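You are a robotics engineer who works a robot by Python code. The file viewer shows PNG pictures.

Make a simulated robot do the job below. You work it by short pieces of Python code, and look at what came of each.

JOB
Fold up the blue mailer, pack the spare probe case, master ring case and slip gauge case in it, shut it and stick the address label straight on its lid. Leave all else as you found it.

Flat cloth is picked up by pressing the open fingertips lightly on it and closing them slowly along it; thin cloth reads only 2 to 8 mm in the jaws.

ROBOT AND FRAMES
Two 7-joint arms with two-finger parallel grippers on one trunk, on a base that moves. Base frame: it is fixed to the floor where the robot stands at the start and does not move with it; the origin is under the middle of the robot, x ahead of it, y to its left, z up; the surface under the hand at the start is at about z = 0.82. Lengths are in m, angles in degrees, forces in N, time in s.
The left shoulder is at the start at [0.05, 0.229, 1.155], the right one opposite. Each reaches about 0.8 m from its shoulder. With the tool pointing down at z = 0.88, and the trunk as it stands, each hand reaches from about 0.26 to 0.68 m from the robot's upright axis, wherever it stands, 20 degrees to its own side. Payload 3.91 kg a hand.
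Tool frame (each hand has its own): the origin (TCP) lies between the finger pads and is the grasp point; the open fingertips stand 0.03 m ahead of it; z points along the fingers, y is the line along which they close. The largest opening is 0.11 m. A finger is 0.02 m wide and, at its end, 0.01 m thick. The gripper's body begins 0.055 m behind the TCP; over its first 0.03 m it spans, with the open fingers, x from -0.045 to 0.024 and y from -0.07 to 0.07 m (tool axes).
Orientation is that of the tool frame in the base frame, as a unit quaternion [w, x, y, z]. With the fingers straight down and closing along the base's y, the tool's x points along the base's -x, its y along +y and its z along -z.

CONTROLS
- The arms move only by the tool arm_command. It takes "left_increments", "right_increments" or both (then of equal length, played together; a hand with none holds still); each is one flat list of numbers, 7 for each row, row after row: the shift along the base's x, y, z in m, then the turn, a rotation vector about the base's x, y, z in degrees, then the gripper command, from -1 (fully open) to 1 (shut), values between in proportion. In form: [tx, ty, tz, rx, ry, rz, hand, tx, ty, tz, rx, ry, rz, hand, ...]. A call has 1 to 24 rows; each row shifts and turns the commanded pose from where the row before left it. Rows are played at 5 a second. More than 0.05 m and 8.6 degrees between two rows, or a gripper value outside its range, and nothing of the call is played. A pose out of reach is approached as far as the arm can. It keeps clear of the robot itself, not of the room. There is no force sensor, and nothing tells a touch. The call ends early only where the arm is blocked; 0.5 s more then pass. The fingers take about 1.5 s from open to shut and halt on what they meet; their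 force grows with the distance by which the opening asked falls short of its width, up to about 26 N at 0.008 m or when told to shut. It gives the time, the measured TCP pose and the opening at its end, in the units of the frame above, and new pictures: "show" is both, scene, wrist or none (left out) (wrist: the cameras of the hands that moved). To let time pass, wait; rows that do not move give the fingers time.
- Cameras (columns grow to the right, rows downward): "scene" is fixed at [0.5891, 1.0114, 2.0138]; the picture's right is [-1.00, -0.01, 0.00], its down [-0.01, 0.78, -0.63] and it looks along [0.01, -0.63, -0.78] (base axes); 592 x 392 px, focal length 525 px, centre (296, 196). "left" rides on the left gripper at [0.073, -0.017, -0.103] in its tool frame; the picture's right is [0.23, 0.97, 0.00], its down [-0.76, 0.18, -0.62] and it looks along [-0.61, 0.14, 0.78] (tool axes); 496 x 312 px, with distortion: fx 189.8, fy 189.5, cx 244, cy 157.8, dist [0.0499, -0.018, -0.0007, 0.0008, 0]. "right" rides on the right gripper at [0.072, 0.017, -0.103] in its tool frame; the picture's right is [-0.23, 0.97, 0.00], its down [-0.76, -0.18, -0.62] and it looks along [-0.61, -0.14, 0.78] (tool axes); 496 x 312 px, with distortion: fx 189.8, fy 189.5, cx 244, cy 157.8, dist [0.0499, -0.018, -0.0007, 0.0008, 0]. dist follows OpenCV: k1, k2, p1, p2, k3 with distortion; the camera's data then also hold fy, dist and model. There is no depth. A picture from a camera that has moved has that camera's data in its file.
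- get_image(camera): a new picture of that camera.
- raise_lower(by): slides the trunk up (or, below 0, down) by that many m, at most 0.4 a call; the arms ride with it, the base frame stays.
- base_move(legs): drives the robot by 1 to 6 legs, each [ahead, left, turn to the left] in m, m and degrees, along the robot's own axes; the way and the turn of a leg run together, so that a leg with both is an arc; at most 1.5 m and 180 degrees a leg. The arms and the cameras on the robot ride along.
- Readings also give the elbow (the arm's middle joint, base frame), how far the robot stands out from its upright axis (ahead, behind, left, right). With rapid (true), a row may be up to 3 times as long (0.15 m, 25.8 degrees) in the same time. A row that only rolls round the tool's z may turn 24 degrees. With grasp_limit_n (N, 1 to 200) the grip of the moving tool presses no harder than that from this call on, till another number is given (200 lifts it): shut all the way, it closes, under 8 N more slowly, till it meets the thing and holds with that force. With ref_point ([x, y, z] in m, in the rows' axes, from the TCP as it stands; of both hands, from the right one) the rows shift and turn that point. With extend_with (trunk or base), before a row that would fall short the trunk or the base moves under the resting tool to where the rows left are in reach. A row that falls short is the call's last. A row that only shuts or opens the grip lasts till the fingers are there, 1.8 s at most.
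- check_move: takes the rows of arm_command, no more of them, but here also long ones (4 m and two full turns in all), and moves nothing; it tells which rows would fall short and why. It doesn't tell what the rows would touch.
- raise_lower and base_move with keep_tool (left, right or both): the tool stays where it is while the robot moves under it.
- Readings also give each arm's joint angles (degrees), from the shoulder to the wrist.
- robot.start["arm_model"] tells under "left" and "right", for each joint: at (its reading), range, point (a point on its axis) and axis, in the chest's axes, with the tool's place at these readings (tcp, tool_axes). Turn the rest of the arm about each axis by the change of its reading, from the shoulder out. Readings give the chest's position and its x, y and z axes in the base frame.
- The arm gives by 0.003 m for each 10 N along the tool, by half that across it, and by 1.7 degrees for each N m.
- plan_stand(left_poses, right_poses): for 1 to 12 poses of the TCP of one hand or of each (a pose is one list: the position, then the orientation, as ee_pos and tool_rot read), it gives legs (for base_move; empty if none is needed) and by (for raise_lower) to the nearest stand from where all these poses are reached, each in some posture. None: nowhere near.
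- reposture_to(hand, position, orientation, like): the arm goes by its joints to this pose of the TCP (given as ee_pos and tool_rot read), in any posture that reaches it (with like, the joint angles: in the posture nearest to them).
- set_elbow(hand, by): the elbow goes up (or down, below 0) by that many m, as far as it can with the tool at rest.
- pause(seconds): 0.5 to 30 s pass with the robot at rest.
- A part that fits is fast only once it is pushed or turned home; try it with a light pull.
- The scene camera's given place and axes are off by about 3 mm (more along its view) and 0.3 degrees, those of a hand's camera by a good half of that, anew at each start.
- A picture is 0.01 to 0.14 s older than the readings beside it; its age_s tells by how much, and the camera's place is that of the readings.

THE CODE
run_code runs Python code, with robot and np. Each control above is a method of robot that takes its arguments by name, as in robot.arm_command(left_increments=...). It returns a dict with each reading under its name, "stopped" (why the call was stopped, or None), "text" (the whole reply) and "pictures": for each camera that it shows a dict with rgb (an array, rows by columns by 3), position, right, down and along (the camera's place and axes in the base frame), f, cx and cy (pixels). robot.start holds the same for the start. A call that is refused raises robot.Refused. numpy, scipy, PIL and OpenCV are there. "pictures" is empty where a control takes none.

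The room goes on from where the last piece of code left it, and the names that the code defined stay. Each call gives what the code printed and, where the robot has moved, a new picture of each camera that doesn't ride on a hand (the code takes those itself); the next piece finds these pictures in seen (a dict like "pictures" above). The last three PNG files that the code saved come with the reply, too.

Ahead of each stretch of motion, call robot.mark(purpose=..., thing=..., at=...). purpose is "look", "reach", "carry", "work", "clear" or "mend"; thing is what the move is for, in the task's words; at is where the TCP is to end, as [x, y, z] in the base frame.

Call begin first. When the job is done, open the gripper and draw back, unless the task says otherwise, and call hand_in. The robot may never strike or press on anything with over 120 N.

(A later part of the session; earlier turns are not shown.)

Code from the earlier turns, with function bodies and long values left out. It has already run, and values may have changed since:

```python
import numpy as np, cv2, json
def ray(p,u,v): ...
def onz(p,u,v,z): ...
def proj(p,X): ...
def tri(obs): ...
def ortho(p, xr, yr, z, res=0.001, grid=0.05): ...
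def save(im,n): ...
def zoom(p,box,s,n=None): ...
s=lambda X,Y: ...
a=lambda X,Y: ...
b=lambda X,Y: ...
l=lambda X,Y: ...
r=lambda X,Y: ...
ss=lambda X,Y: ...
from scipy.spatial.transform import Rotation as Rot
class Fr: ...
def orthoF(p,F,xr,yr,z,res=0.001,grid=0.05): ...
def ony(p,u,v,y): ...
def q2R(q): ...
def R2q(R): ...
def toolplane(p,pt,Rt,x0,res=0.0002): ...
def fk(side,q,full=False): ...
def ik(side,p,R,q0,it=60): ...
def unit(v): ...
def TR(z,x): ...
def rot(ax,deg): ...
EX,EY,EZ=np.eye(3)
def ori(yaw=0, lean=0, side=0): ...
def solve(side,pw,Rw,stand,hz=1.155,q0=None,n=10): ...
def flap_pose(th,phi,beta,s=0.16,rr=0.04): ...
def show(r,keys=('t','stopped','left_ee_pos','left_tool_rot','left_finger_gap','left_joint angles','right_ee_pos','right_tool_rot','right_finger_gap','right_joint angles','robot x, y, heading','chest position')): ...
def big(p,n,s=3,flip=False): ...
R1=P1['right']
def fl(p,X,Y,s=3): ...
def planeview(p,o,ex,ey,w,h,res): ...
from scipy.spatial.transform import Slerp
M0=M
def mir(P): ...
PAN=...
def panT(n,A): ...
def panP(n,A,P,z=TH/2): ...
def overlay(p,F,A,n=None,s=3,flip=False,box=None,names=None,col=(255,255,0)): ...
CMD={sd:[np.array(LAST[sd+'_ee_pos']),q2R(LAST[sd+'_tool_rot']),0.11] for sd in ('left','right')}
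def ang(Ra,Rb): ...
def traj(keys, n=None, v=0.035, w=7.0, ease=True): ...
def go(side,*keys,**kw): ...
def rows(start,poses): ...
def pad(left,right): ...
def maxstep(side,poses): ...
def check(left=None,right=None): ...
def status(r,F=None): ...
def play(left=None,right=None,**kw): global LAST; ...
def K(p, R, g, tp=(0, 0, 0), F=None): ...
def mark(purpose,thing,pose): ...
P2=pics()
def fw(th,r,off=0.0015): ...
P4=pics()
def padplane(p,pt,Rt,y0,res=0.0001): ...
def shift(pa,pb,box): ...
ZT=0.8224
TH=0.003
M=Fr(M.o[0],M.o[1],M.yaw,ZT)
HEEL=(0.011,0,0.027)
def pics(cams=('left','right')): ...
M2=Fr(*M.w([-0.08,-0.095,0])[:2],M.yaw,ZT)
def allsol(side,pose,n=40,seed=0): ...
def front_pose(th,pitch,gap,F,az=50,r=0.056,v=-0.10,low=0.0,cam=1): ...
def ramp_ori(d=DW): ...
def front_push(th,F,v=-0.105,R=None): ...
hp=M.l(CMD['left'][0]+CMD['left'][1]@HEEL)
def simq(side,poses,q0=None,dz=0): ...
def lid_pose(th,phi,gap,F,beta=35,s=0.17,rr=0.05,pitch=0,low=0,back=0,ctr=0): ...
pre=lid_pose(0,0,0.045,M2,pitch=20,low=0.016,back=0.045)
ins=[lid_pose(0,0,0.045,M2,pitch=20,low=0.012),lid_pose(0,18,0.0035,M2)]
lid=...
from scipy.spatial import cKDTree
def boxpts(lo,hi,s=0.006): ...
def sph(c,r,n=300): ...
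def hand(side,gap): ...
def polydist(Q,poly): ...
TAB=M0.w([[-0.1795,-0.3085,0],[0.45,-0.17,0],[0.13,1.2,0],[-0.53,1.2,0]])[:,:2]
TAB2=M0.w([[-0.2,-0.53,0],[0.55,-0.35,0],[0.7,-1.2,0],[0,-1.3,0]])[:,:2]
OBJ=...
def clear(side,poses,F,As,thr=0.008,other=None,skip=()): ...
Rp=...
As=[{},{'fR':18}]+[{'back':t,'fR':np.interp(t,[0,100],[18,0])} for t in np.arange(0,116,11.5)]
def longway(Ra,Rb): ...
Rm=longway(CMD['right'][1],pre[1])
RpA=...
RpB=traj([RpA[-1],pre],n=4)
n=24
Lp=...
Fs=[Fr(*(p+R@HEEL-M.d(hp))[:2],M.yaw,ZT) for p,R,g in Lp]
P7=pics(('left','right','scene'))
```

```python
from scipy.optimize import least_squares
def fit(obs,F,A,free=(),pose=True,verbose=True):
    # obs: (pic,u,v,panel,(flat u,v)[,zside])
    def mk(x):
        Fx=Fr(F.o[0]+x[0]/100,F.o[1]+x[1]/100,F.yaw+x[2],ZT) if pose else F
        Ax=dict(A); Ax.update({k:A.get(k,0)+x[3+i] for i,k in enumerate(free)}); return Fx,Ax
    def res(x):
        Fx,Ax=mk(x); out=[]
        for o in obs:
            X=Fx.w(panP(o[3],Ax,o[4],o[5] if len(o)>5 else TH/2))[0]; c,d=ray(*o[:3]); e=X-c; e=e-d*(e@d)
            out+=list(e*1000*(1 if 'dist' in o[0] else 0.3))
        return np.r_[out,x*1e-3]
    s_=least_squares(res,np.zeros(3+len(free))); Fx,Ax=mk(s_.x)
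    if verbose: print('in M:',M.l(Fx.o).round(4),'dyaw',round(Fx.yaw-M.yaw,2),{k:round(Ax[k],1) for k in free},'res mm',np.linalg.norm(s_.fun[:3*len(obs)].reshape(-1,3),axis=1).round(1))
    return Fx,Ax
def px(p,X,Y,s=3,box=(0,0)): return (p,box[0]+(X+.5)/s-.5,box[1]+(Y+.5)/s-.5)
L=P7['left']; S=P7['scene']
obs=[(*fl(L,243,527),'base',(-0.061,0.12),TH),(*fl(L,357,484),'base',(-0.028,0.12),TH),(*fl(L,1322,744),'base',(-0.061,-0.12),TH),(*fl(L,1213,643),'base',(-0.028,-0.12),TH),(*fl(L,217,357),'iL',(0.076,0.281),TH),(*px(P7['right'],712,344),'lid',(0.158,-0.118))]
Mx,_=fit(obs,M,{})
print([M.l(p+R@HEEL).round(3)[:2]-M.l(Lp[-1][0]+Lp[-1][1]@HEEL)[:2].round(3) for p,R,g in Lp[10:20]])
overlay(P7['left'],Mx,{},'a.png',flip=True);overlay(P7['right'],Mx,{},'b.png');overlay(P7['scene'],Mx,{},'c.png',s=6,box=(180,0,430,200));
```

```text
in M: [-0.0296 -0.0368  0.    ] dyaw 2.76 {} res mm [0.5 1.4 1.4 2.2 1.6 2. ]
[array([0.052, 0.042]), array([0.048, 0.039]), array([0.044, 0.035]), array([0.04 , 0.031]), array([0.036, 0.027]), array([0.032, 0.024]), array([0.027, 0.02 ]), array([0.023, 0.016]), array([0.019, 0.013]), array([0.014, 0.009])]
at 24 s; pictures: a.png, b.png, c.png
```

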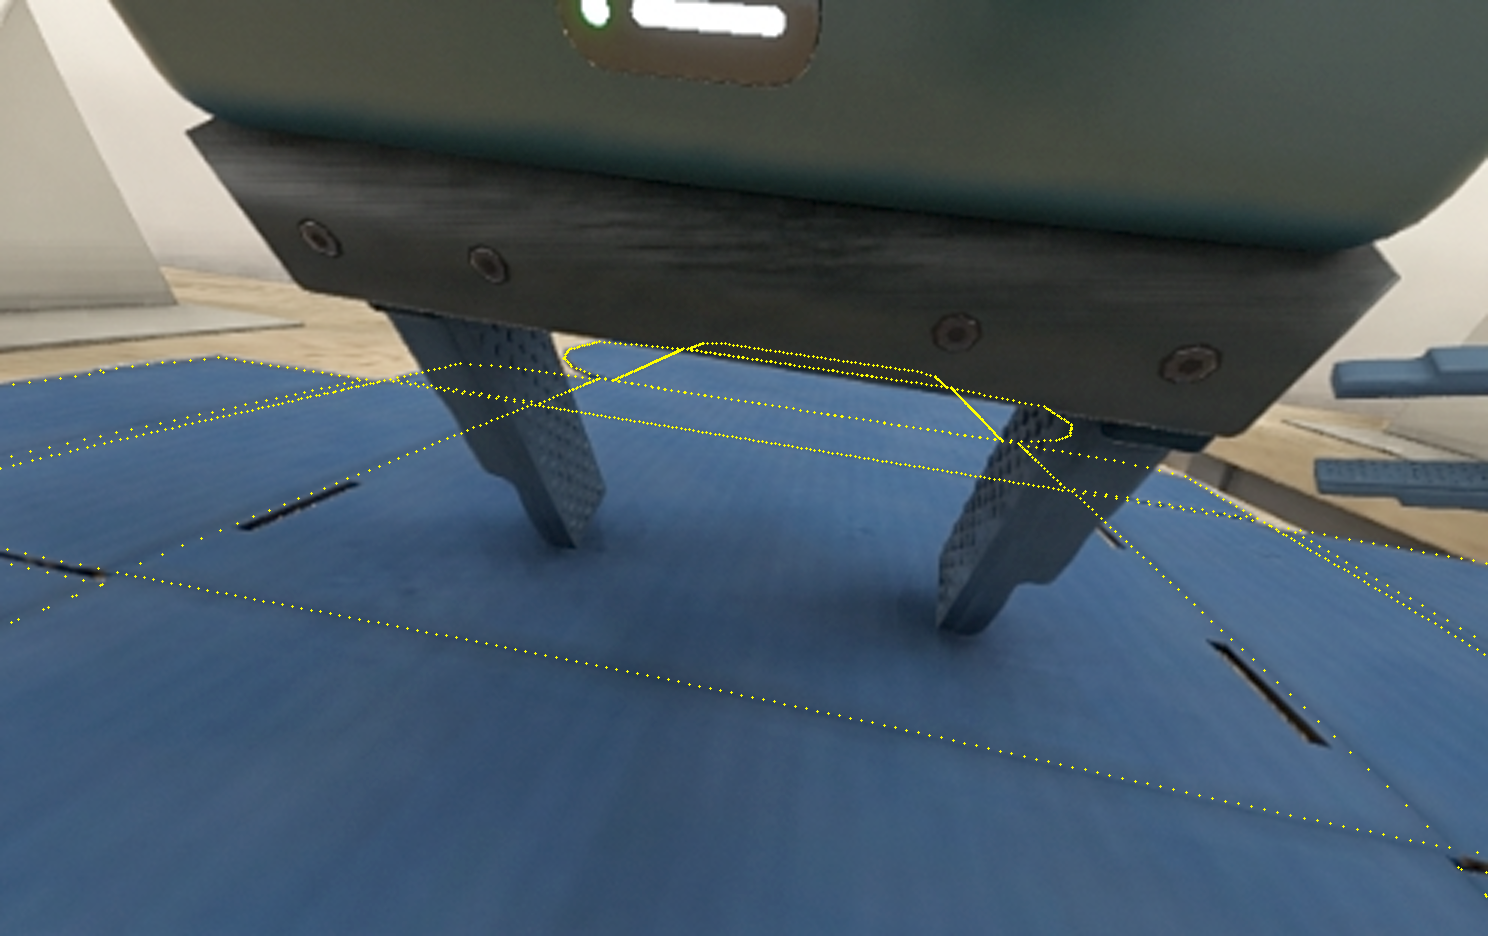

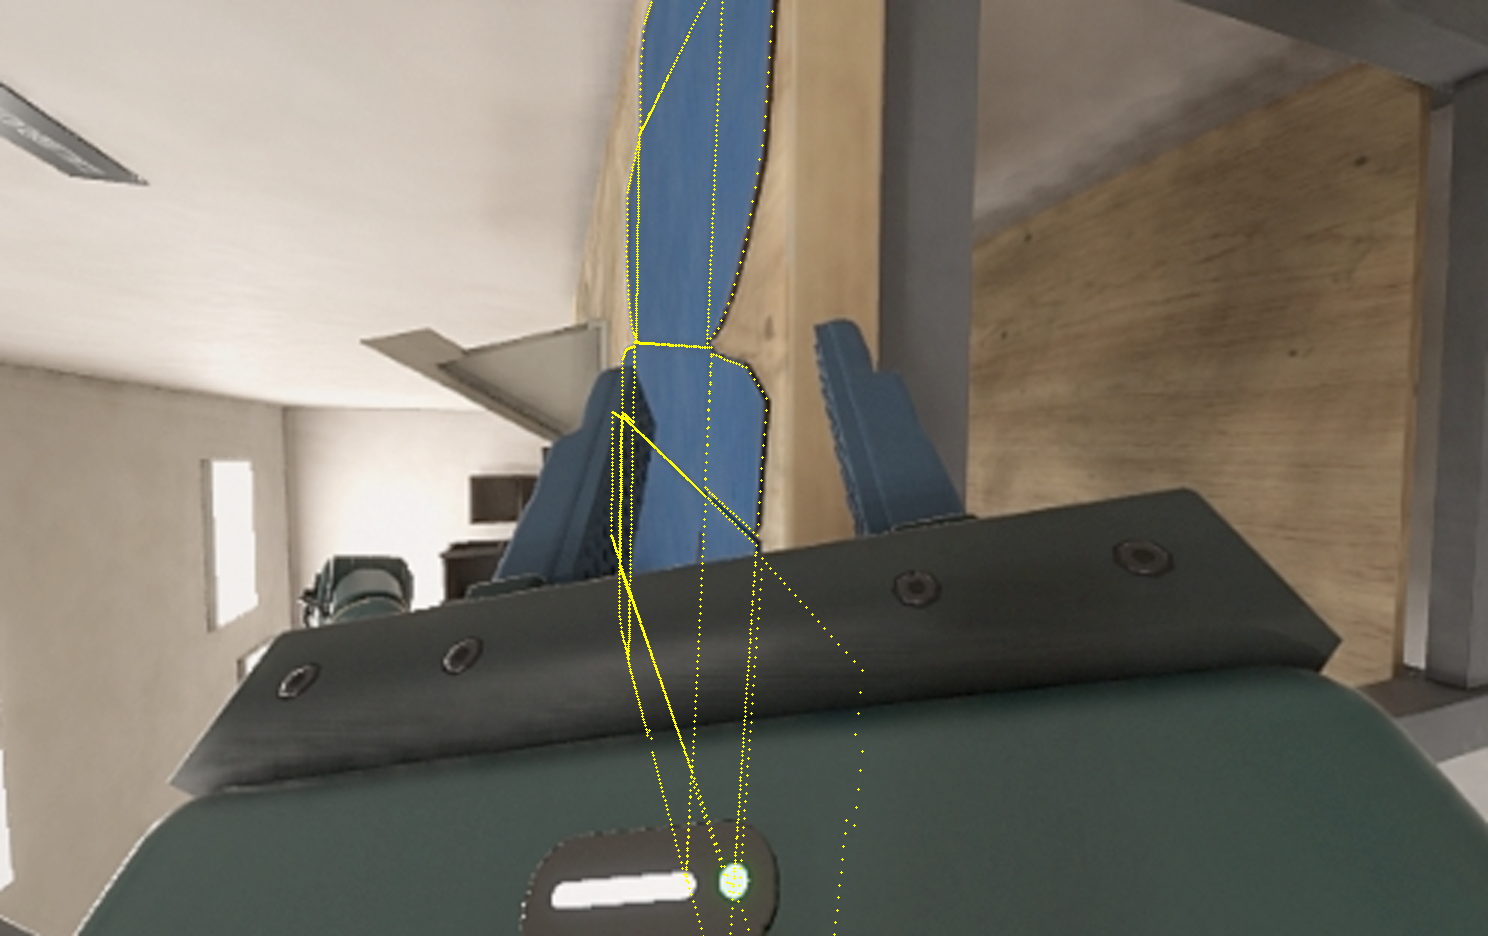

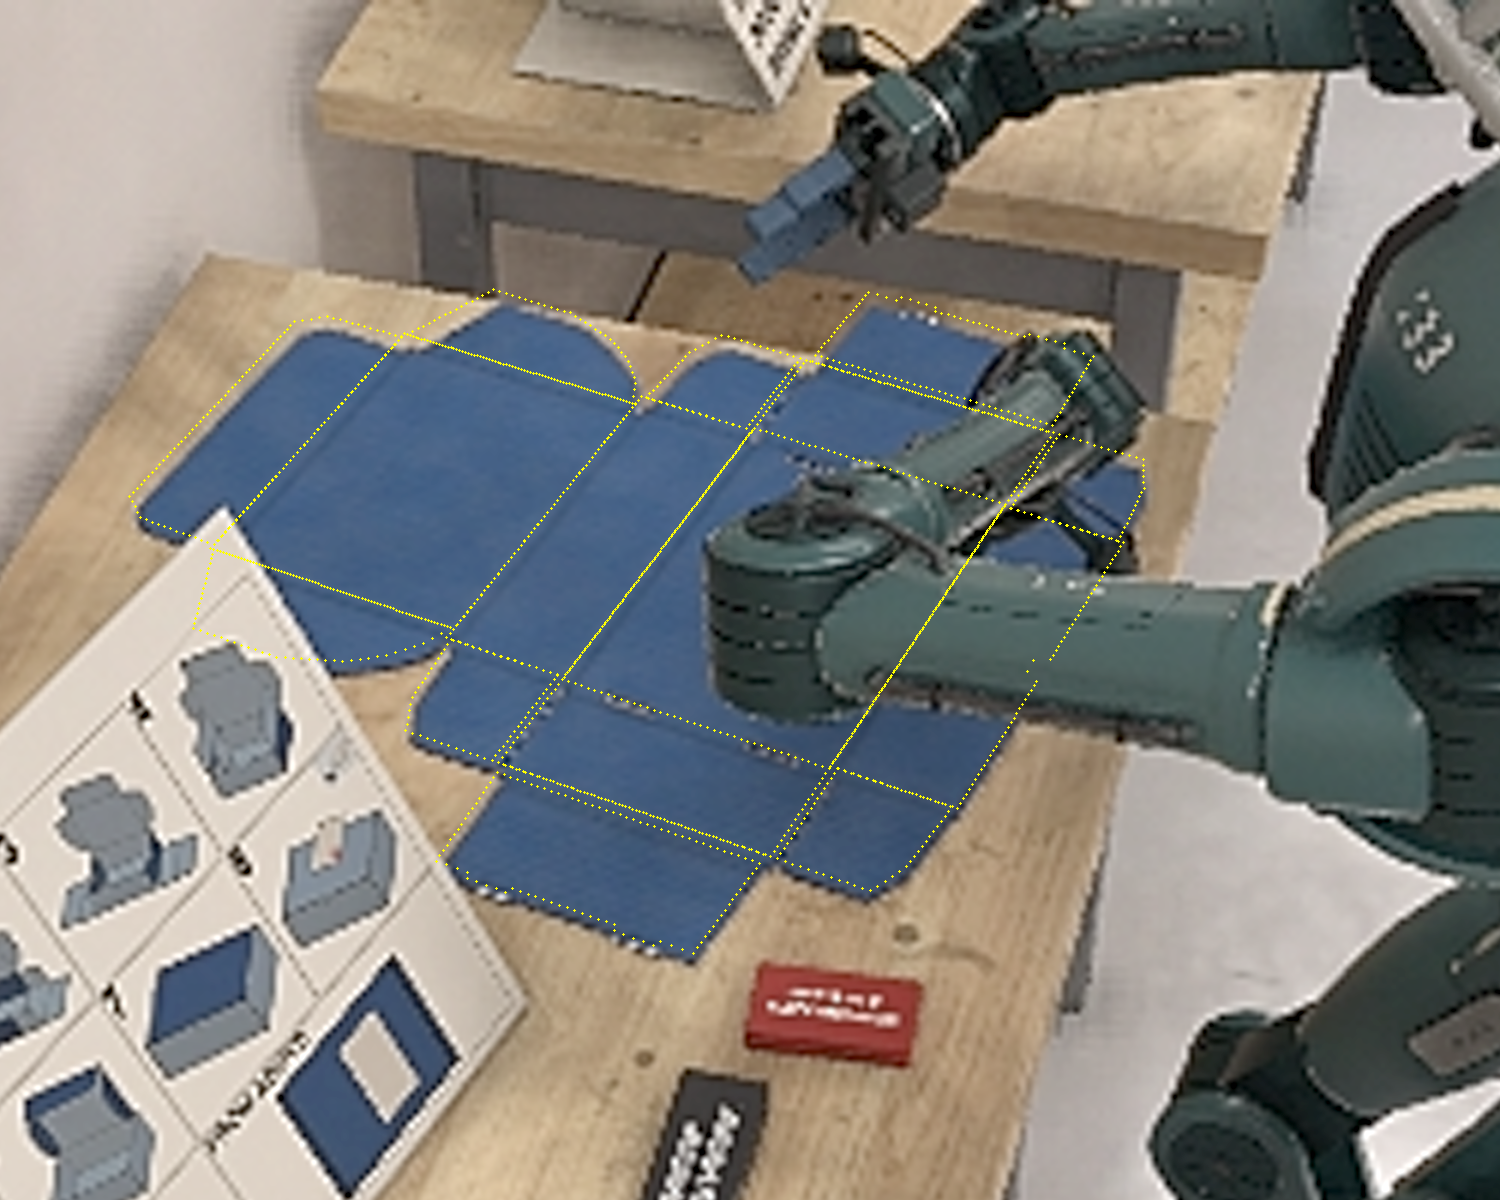

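```python
for z in (0.79,0.80,0.81,0.82,0.83):
    out=[]
    for q in [ss(700,45),ss(1080,108),fl(R1,1140,352),fl(R1,1488,655),fl(P2['right'],1305,143),fl(P2['right'],1488,213),fl(P4['right'],1262,228),fl(P4['right'],1488,325)]:
        X=M.l(onz(*q,z)); out.append(X[1]-0.23*X[0])
    print(z,np.round(out,3))
print(M.l(onz(*px(P7['scene'],1265,237,6,(180,0)),0.82)))
big(P2['right'],'a.png',3,True)
```

```text
0.79 [-0.503 -0.499 -0.514 -0.523 -0.561 -0.57  -0.523 -0.542]
0.8 [-0.488 -0.484 -0.501 -0.51  -0.53  -0.539 -0.5   -0.518]
0.81 [-0.472 -0.469 -0.488 -0.496 -0.5   -0.508 -0.477 -0.494]
0.82 [-0.457 -0.453 -0.474 -0.482 -0.469 -0.477 -0.454 -0.47 ]
0.83 [-0.442 -0.438 -0.461 -0.469 -0.439 -0.446 -0.431 -0.447]
[-0.13579557 -0.49422528 -0.0024    ]
at 24 s; pictures: a.png
```

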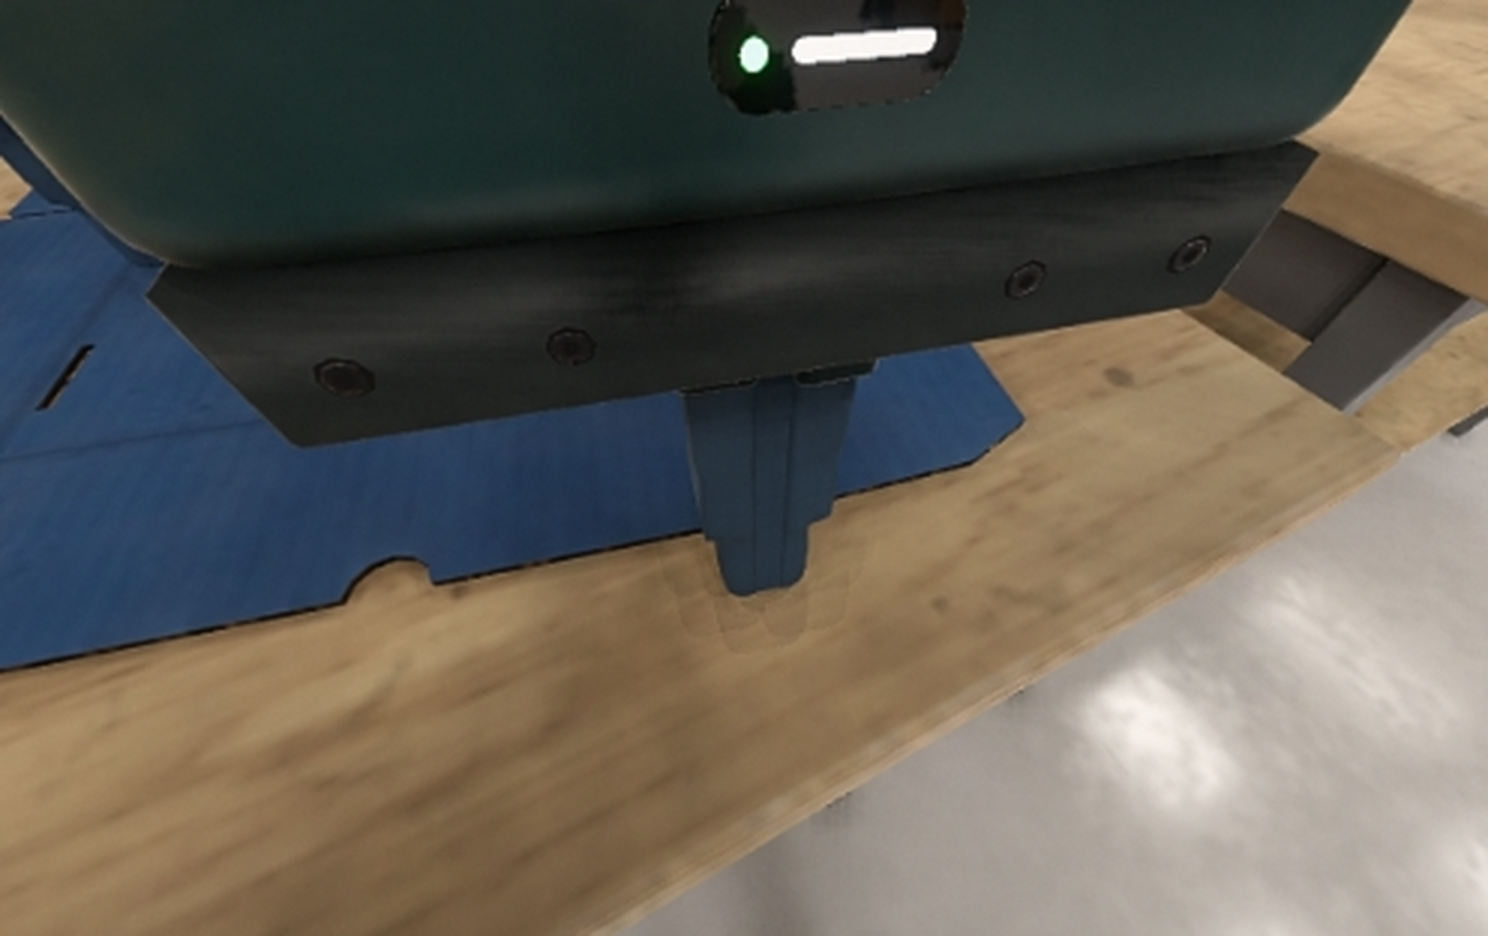

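```python
TAB2=M.w([[-0.145,-0.495,0],[0.55,-0.335,0],[0.7,-1.2,0],[0.02,-1.3,0]])[:,:2]
OBJ['board2']=M.w(np.array([[0.215+0.15*a+0.23*b,-0.475-b+0.03*a,0.26*a] for a in np.linspace(0,1,30) for b in np.linspace(0,0.3,30)]))
def inner_pose(phi,gap,F,beta=25,u=0.045,rr=0.062,pitch=0,low=0,back=0,ctr=0):
    Rf=rot(EX,-phi); b=np.radians(beta)
    R=rot(EX,-pitch)@TR([np.sin(b),np.cos(b),0],EX)
    p=Rf@(np.array([0,-rr,-TH/2*(1-ctr)-low])-back*R[:,2])+[u,-0.2035,TH/2]
    return K(p,Rf@R,gap,(0,gap/2*(1-ctr),0.012),F)
k1=inner_pose(0,0.045,Mx,pitch=26,low=0.02,back=0.045); k2=inner_pose(0,0.045,Mx,pitch=26,low=0.014)
R1p=go('right',(M.w([0.085,-0.345,0.035]),Slerp([0,1],Rot.from_matrix([CMD['right'][1],k1[1]]))(0.5).as_matrix(),0.045),k1,k2,n=9)
R2p=traj([k2,inner_pose(10,0.02,Mx,pitch=16),inner_pose(26,0.0,Mx,ctr=1)],n=5,ease=False)
R3p=traj([R2p[-1],inner_pose(26,0.0,M2,ctr=1)],n=7)
hp2=M.l(CMD['left'][0]+CMD['left'][1]@HEEL)
Lup=go('left',K(hp2+[0,0,0.008],ori(0,33),0.09,HEEL),n=2)
clear('right',R1p,Mx,{},0.012,Lup); clear('right',R2p[-1:],Mx,{'iR':13,'tR':13},0.012,Lup); clear('right',R3p[-1:],M2,{'iR':13,'tR':13},0.025,Lup)
for x in simq('right',R1p+R2p+R3p)[::4]: print(x)
check(Lup,R1p+R2p+R3p);
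```

```text
right ('body', 'table2') rows 0 - 5 min (1, 4)
   right ('f+', 'iR') rows 5 - 8 min (8, 4)
   right ('f+', 'iR') rows 0 - 0 min (0, -1)
   right ('f-', 'iR') rows 0 - 0 min (0, -1)
   right ('f+', 'iR') rows 0 - 0 min (0, -1)
   right ('f-', 'iR') rows 0 - 0 min (0, -1)
   right ('body', 'table2') rows 0 - 0 min (0, 13)
(array([ 51.,  58., -73.,  48., -10.,  65., -44.]), 0.0001, array([-0.23, -0.45,  0.22]))
(array([ 42.,  76., -75.,  72.,  -5.,  55., -40.]), 0.0, array([-0.3 , -0.5 ,  0.26]))
(array([ 42.,  74., -76.,  79.,  -7.,  46., -37.]), 0.0002, array([-0.29, -0.5 ,  0.26]))
(array([ 44.,  77., -76.,  81.,  -8.,  46., -35.]), 0.0, array([-0.3 , -0.5 ,  0.27]))
(array([ 40.,  82., -76.,  85.,  -3.,  47., -40.]), 0.0, array([-0.32, -0.52,  0.29]))
(array([ 35.,  89., -77.,  87.,   5.,  50., -48.]), 0.0001, array([-0.34, -0.52,  0.31]))
21 rows {'left': (np.float64(0.0048), np.float64(0.0)), 'right': (np.float64(0.0288), np.float64(3.38))}
every row is in reach
at 24 s; pictures: scene
```

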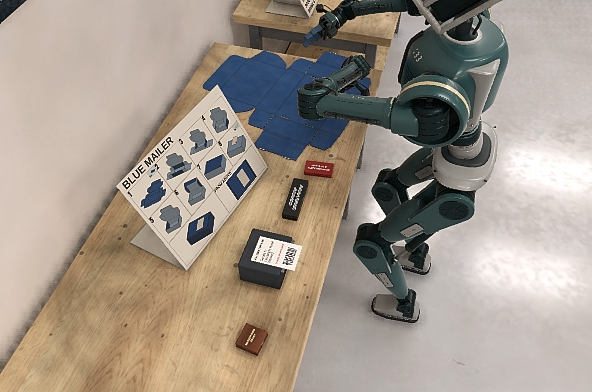

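```python
k1=inner_pose(0,0.04,Mx,pitch=38,low=0.024,back=0.036,rr=0.066,beta=30); k2=inner_pose(0,0.04,Mx,pitch=38,low=0.016,rr=0.066,beta=30)
R1p=go('right',(M.w([0.075,-0.32,0.045]),Slerp([0,1],Rot.from_matrix([CMD['right'][1],k1[1]]))(0.6).as_matrix(),0.043),k1,k2,n=9)
R2p=traj([k2,inner_pose(12,0.025,Mx,pitch=22,beta=30,rr=0.06),inner_pose(30,0.0,Mx,ctr=1,beta=30,rr=0.056)],n=6,ease=False)
R3p=traj([R2p[-1],inner_pose(30,0.0,M2,ctr=1,beta=30,rr=0.056)],n=7)
clear('right',[tuple(CMD['right'])]+R1p,Mx,{},0.02,Lup); clear('right',R2p[-1:],Mx,{'iR':15,'tR':15},0.012,Lup); clear('right',R3p[-1:],M2,{'iR':15,'tR':15},0.03,Lup)
check(Lup,R1p+R2p+R3p);
```

```text
right ('body', 'table2') rows 0 - 1 min (0, 14)
   right ('f+', 'iR') rows 4 - 9 min (5, -1)
   right ('f-', 'iR') rows 6 - 9 min (9, 2)
   right ('f-', 'table') rows 8 - 9 min (9, 5)
   right ('f-', 'tR') rows 9 - 9 min (9, 20)
   right ('body', 'iR') rows 9 - 9 min (9, 20)
   right ('f+', 'iR') rows 0 - 0 min (0, -1)
   right ('f-', 'iR') rows 0 - 0 min (0, -1)
   right ('f+', 'iR') rows 0 - 0 min (0, -1)
   right ('f-', 'iR') rows 0 - 0 min (0, -1)
   right ('body', 'iR') rows 0 - 0 min (0, 17)
   right ('body', 'table2') rows 0 - 0 min (0, 25)
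22 rows {'left': (np.float64(0.0048), np.float64(0.0)), 'right': (np.float64(0.0287), np.float64(4.65))}
every row is in reach
at 24 s; pictures: scene
```

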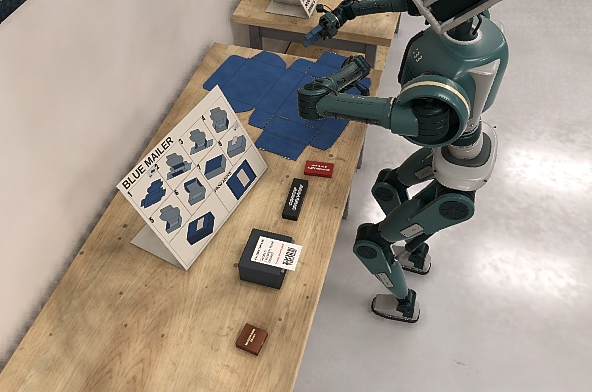

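```python
k0=inner_pose(0,0.055,Mx,pitch=36,low=-0.014,rr=0.098,beta=32,u=0.06)
k1=inner_pose(0,0.06,Mx,pitch=38,low=0.006,rr=0.1,beta=30); k2=inner_pose(0,0.06,Mx,pitch=38,low=0.015,rr=0.069,beta=30)
R1p=go('right',k0,k1,k2,n=10)
R2p=traj([k2,inner_pose(12,0.035,Mx,pitch=22,beta=30,rr=0.062,low=0.006),inner_pose(30,0.0,Mx,ctr=1,beta=30,rr=0.056)],n=6,ease=False)
R3p=traj([R2p[-1],inner_pose(30,0.0,M2,ctr=1,beta=30,rr=0.056)],n=7)
clear('right',[tuple(CMD['right'])]+R1p,Mx,{},0.02,Lup)
check(Lup,R1p+R2p+R3p);
```

```text
right ('body', 'table2') rows 0 - 1 min (0, 14)
   right ('f+', 'iR') rows 4 - 10 min (5, 3)
   right ('f-', 'iR') rows 9 - 10 min (9, 19)
23 rows {'left': (np.float64(0.0048), np.float64(0.0)), 'right': (np.float64(0.0202), np.float64(3.7))}
every row is in reach
at 24 s; pictures: scene
```

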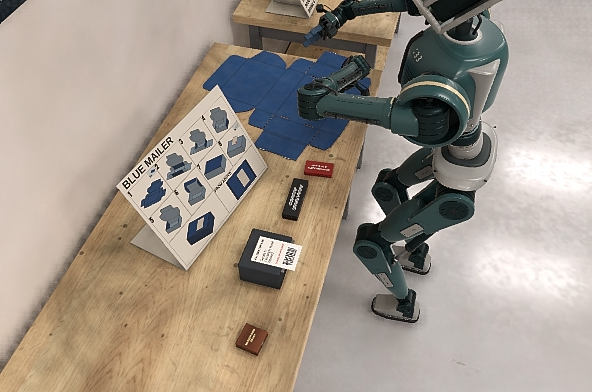

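```python
k0=inner_pose(0,0.055,Mx,pitch=36,low=-0.014,rr=0.101,beta=32,u=0.06)
k1=inner_pose(0,0.06,Mx,pitch=38,low=0.006,rr=0.104,beta=30)
R1p=go('right',k0,k1,k2,n=10)
clear('right',R1p,Mx,{},0.015)
mark('mend','blue mailer side wall',R2p[-1])
play(None,R1p+R2p+R2p[-1:])
P8=pics(('left','right','scene'))
A={'iR':15,'tR':15}
overlay(P8['left'],Mx,A,'a.png',flip=True);overlay(P8['right'],Mx,A,'b.png');
```

```text
right ('f+', 'iR') rows 3 - 9 min (9, 4)
left M [-0.0818 -0.0399  0.0312] meas-cmd mm [0.1 0.1 0.9] fk-cmd [-0.4  2.   3.2] rot [ 0.1 -0.1  0.3] gap 0.0898 q [79.5, -1.7, -106.7, 99.2, 43.3, -81.1, 102.2]
right M [ 0.0217 -0.2963  0.0358] meas-cmd mm [-0.2 -0.6  1.1] fk-cmd [0.6 1.7 3.7] rot [ 0.1  0.1 -0.1] gap 0.0027 q [42.0, 79.6, -74.4, 89.4, -8.6, 34.5, -35.3]
t 27.5 chest [0.1536, -0.144, 1.1523] stopped None
at 27 s; pictures: scene, a.png, b.png
```

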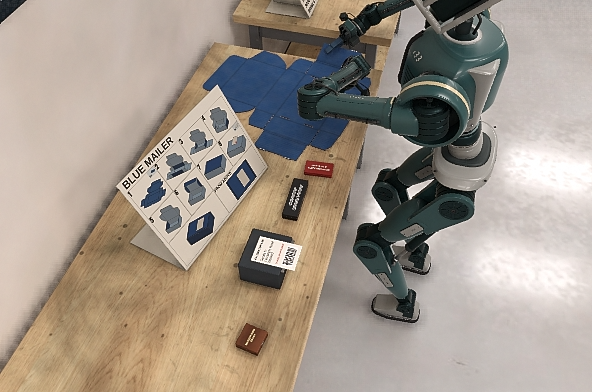

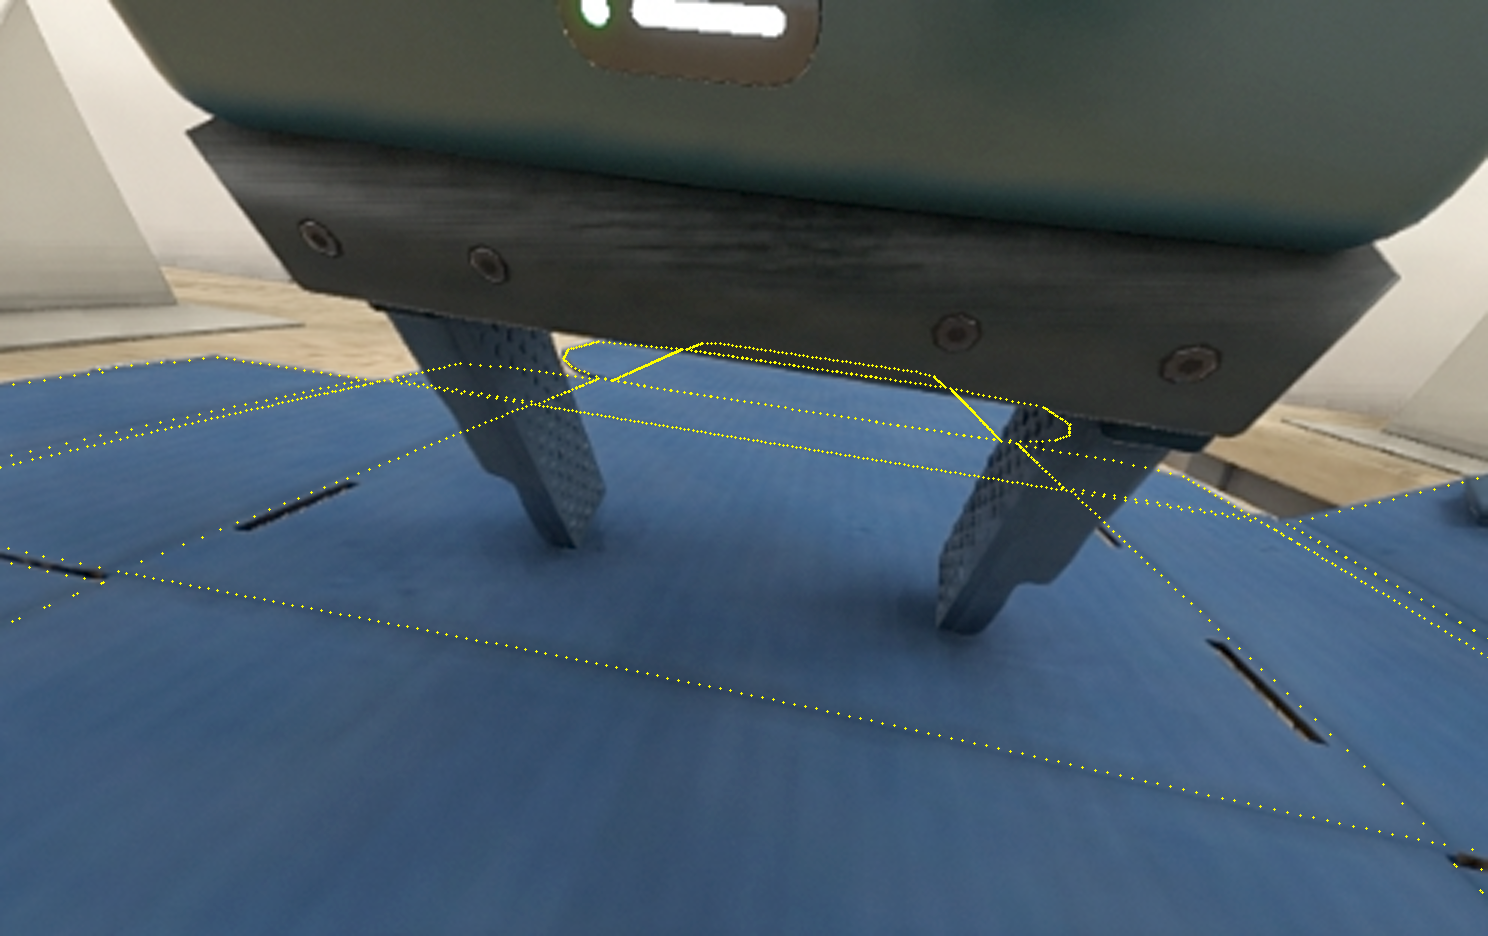

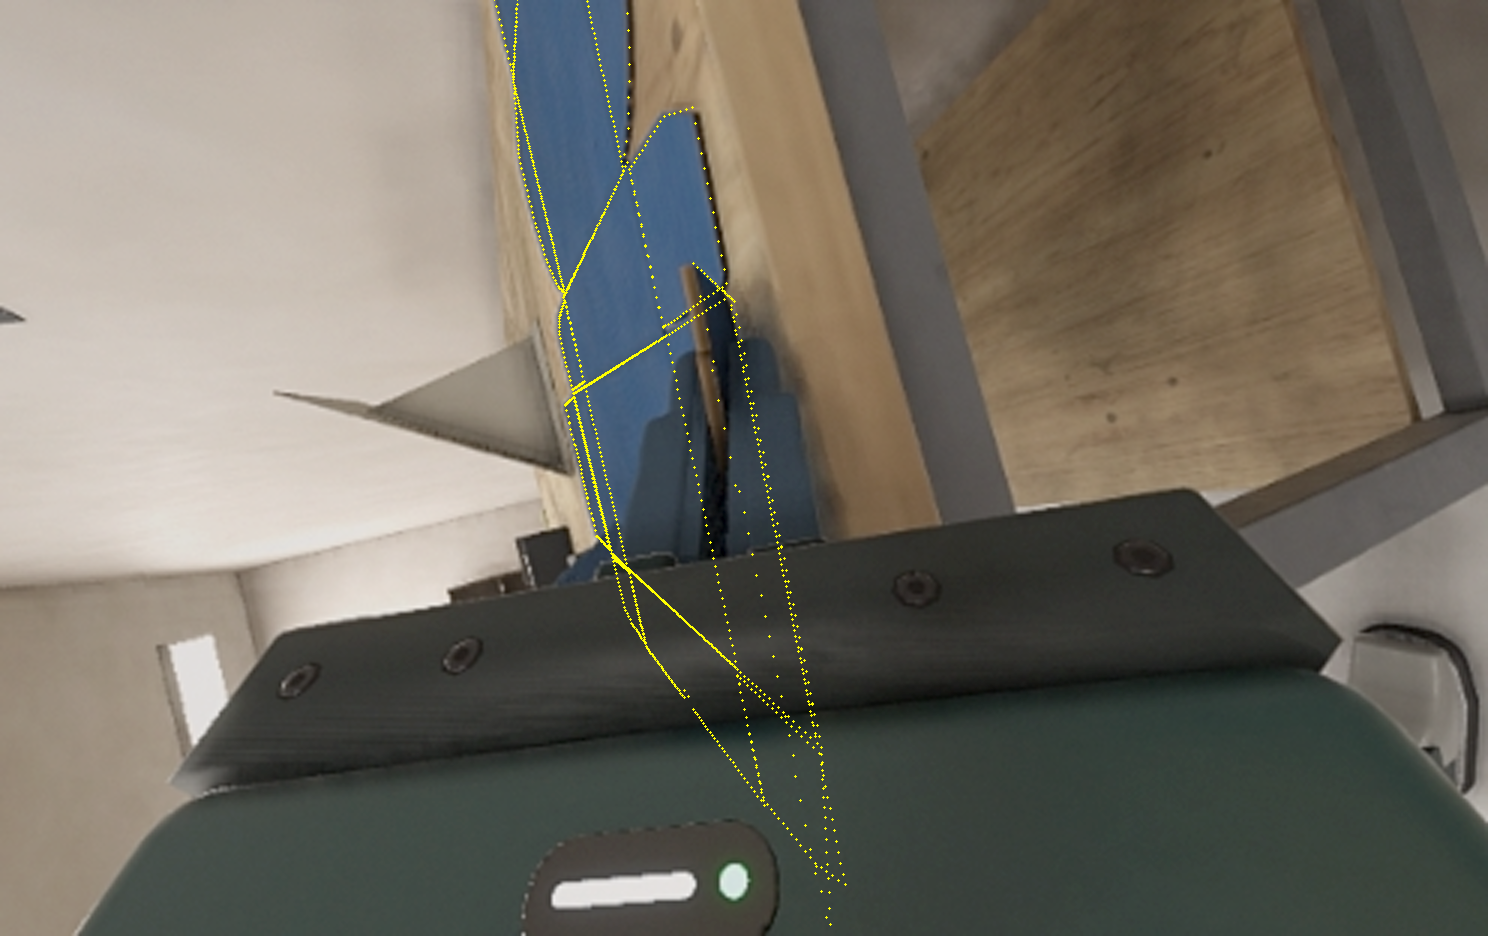

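```python
Lh=K(hp2+[0,0,-0.002],ori(0,33),0.09,HEEL)
Lp=Lup+[Lup[-1]]*6+traj([Lup[-1],Lh],n=3)
Rp=[tuple(CMD['right'])]*1+R3p
mark('carry','blue mailer',R3p[-1])
play(Lp,Rp)
P9=pics(('left','right','scene'))
overlay(P9['left'],M2,A,'a.png',flip=True);overlay(P9['right'],M2,A,'b.png');overlay(P9['scene'],M2,A,'c.png',s=6,box=(180,0,430,200));
```

```text
left M [-0.0815 -0.0396  0.0312] meas-cmd mm [0.3 0.4 2.9] fk-cmd [-0.2  2.2  5. ] rot [-0.1 -0.2  0.2] gap 0.0898 q [79.2, -1.6, -106.5, 99.2, 43.0, -81.3, 102.0]
right M [-0.0406 -0.357   0.0347] meas-cmd mm [ 0.4 -1.   0. ] fk-cmd [0.8 2.3 3. ] rot [ 0.3 -0.1 -0.3] gap 0.0033 q [32.2, 91.4, -75.7, 94.1, 10.8, 39.6, -54.5]
t 29.9 chest [0.1535, -0.1438, 1.1524] stopped None
at 30 s; pictures: scene, a.png, b.png, c.png
```

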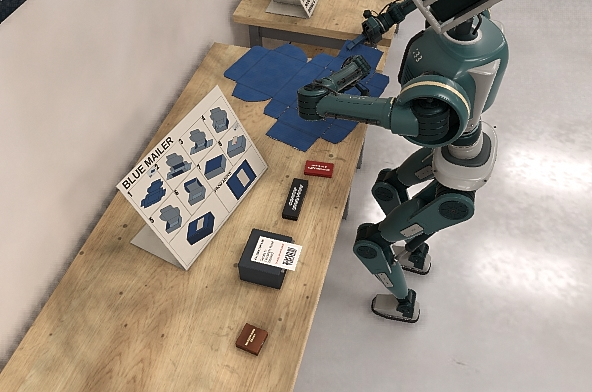

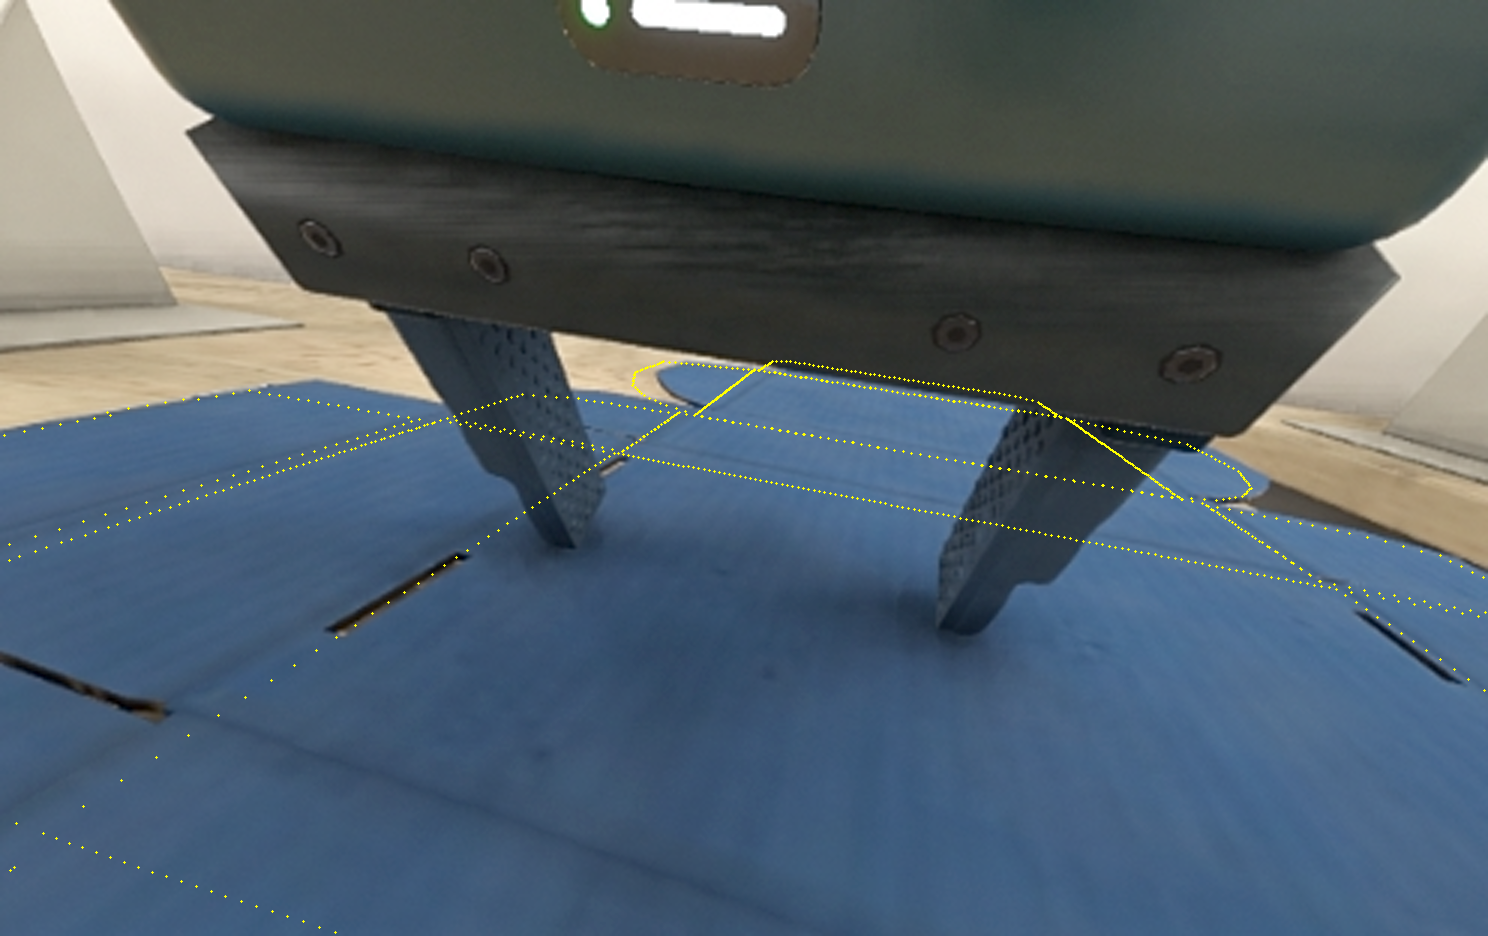

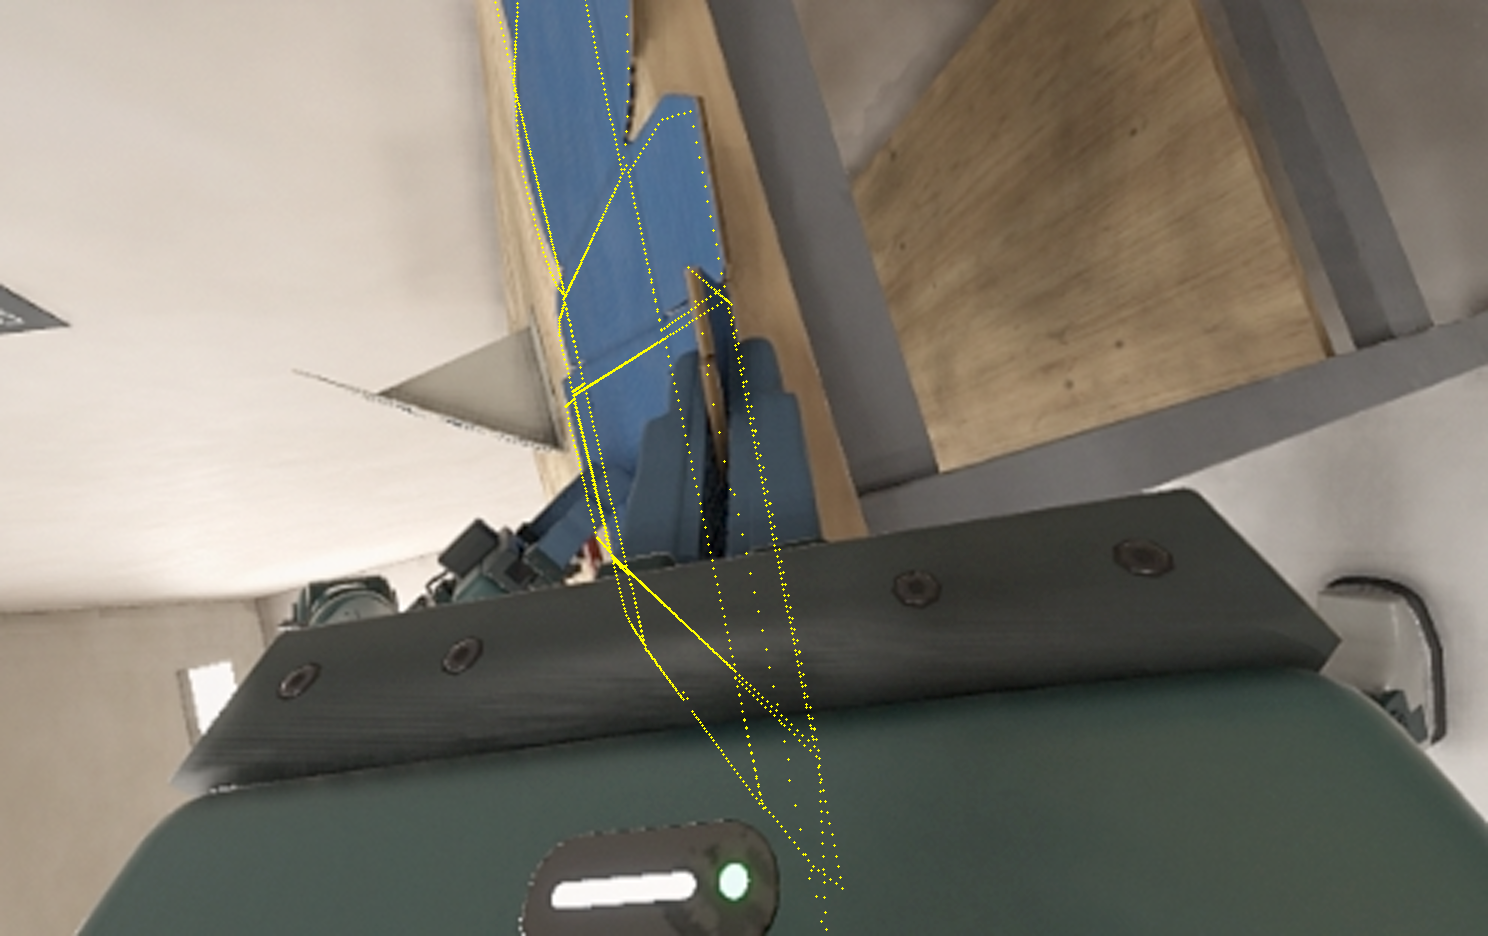

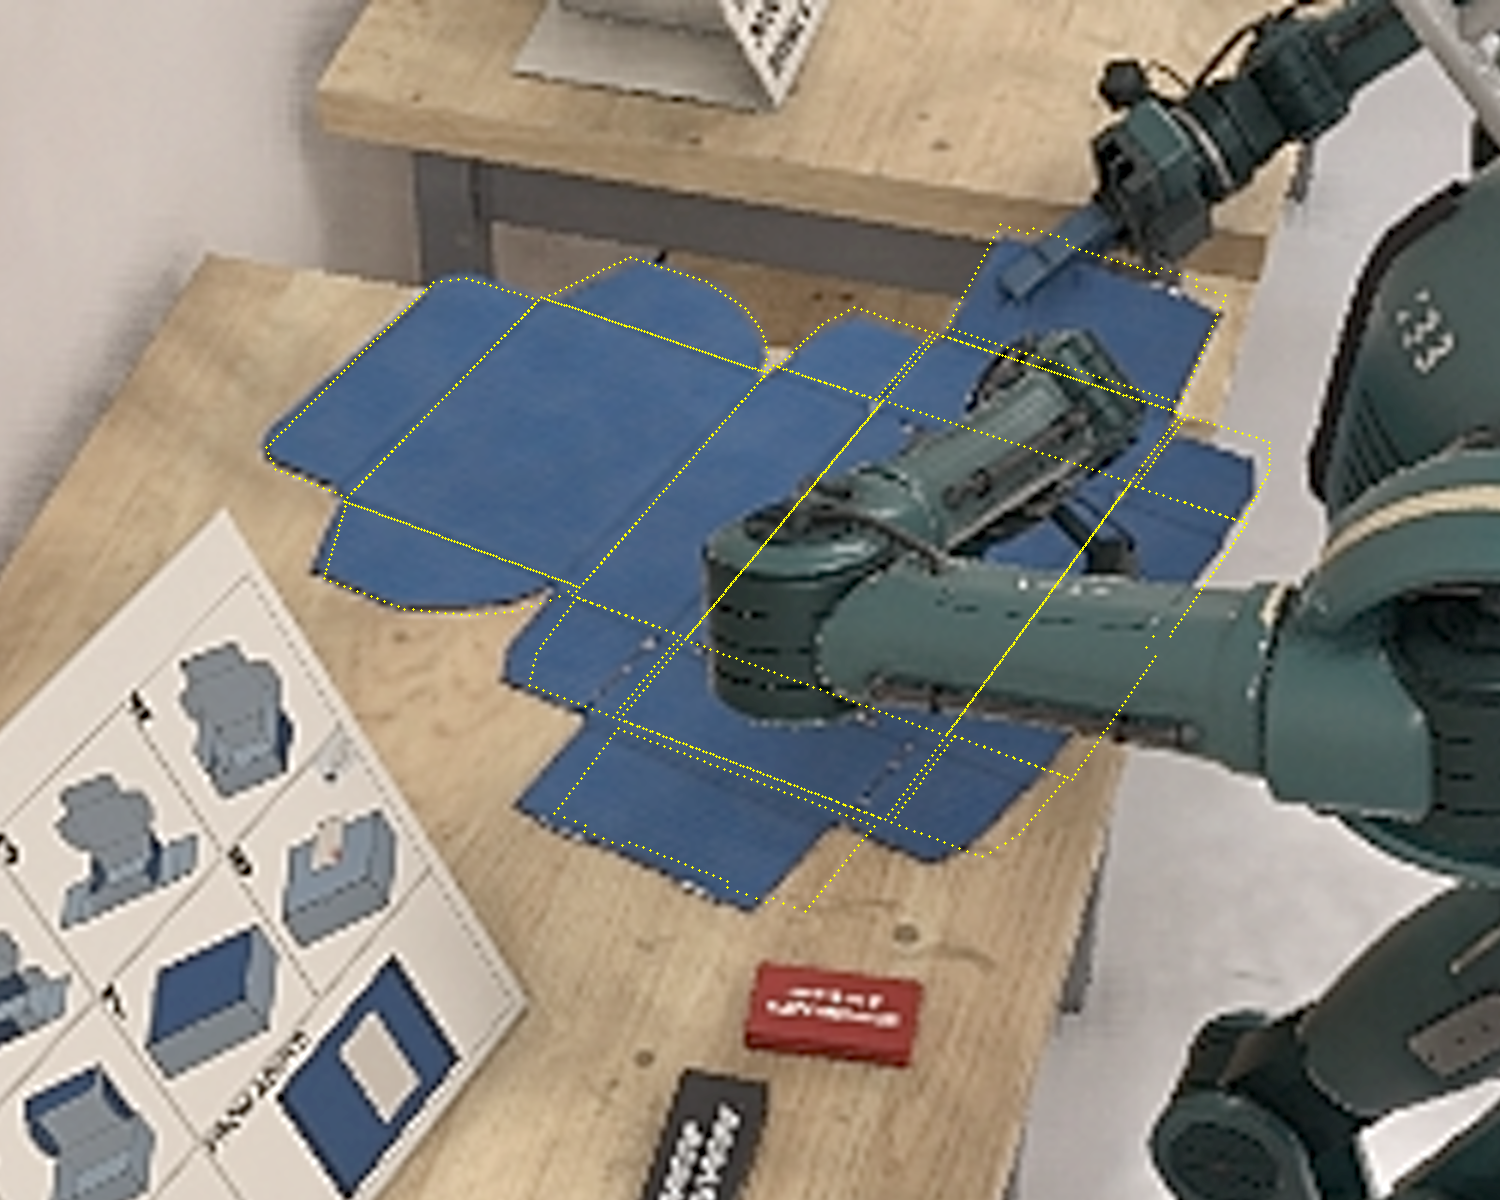

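```python
L=P9['left']; R=P9['right']
obs=[(*fl(L,333,630),'base',(-0.061,0.12),TH),(*fl(L,466,555),'base',(-0.028,0.12),TH),(*fl(L,1456,681),'base',(0.028,-0.12),TH),(*fl(L,1358,612),'base',(0.061,-0.12),TH),(*fl(L,316,379),'iL',(0.076,0.281),TH),(*fl(L,166,713),'base',(-0.084,0.125),TH),(*px(R,627,143),'lid',(0.158,-0.118)),(*px(R,697,95),'eBR',(0.14,-0.2),TH)]
M3,_=fit(obs,M2,{})
print('table edge in M3',M3.l(np.c_[TAB,np.zeros(4)])[:,:2].round(3))
overlay(P9['left'],M3,A,'a.png',flip=True);overlay(P9['right'],M3,A,'b.png');
```

```text
in M: [-0.0674 -0.0938  0.    ] dyaw -3.11 {} res mm [0.6 0.5 1.5 2.1 1.  0.4 2.  2.1]
table edge in M3 [[-0.096 -0.222]
 [ 0.525 -0.048]
 [ 0.129  1.302]
 [-0.53   1.265]]
at 30 s; pictures: a.png, b.png
```

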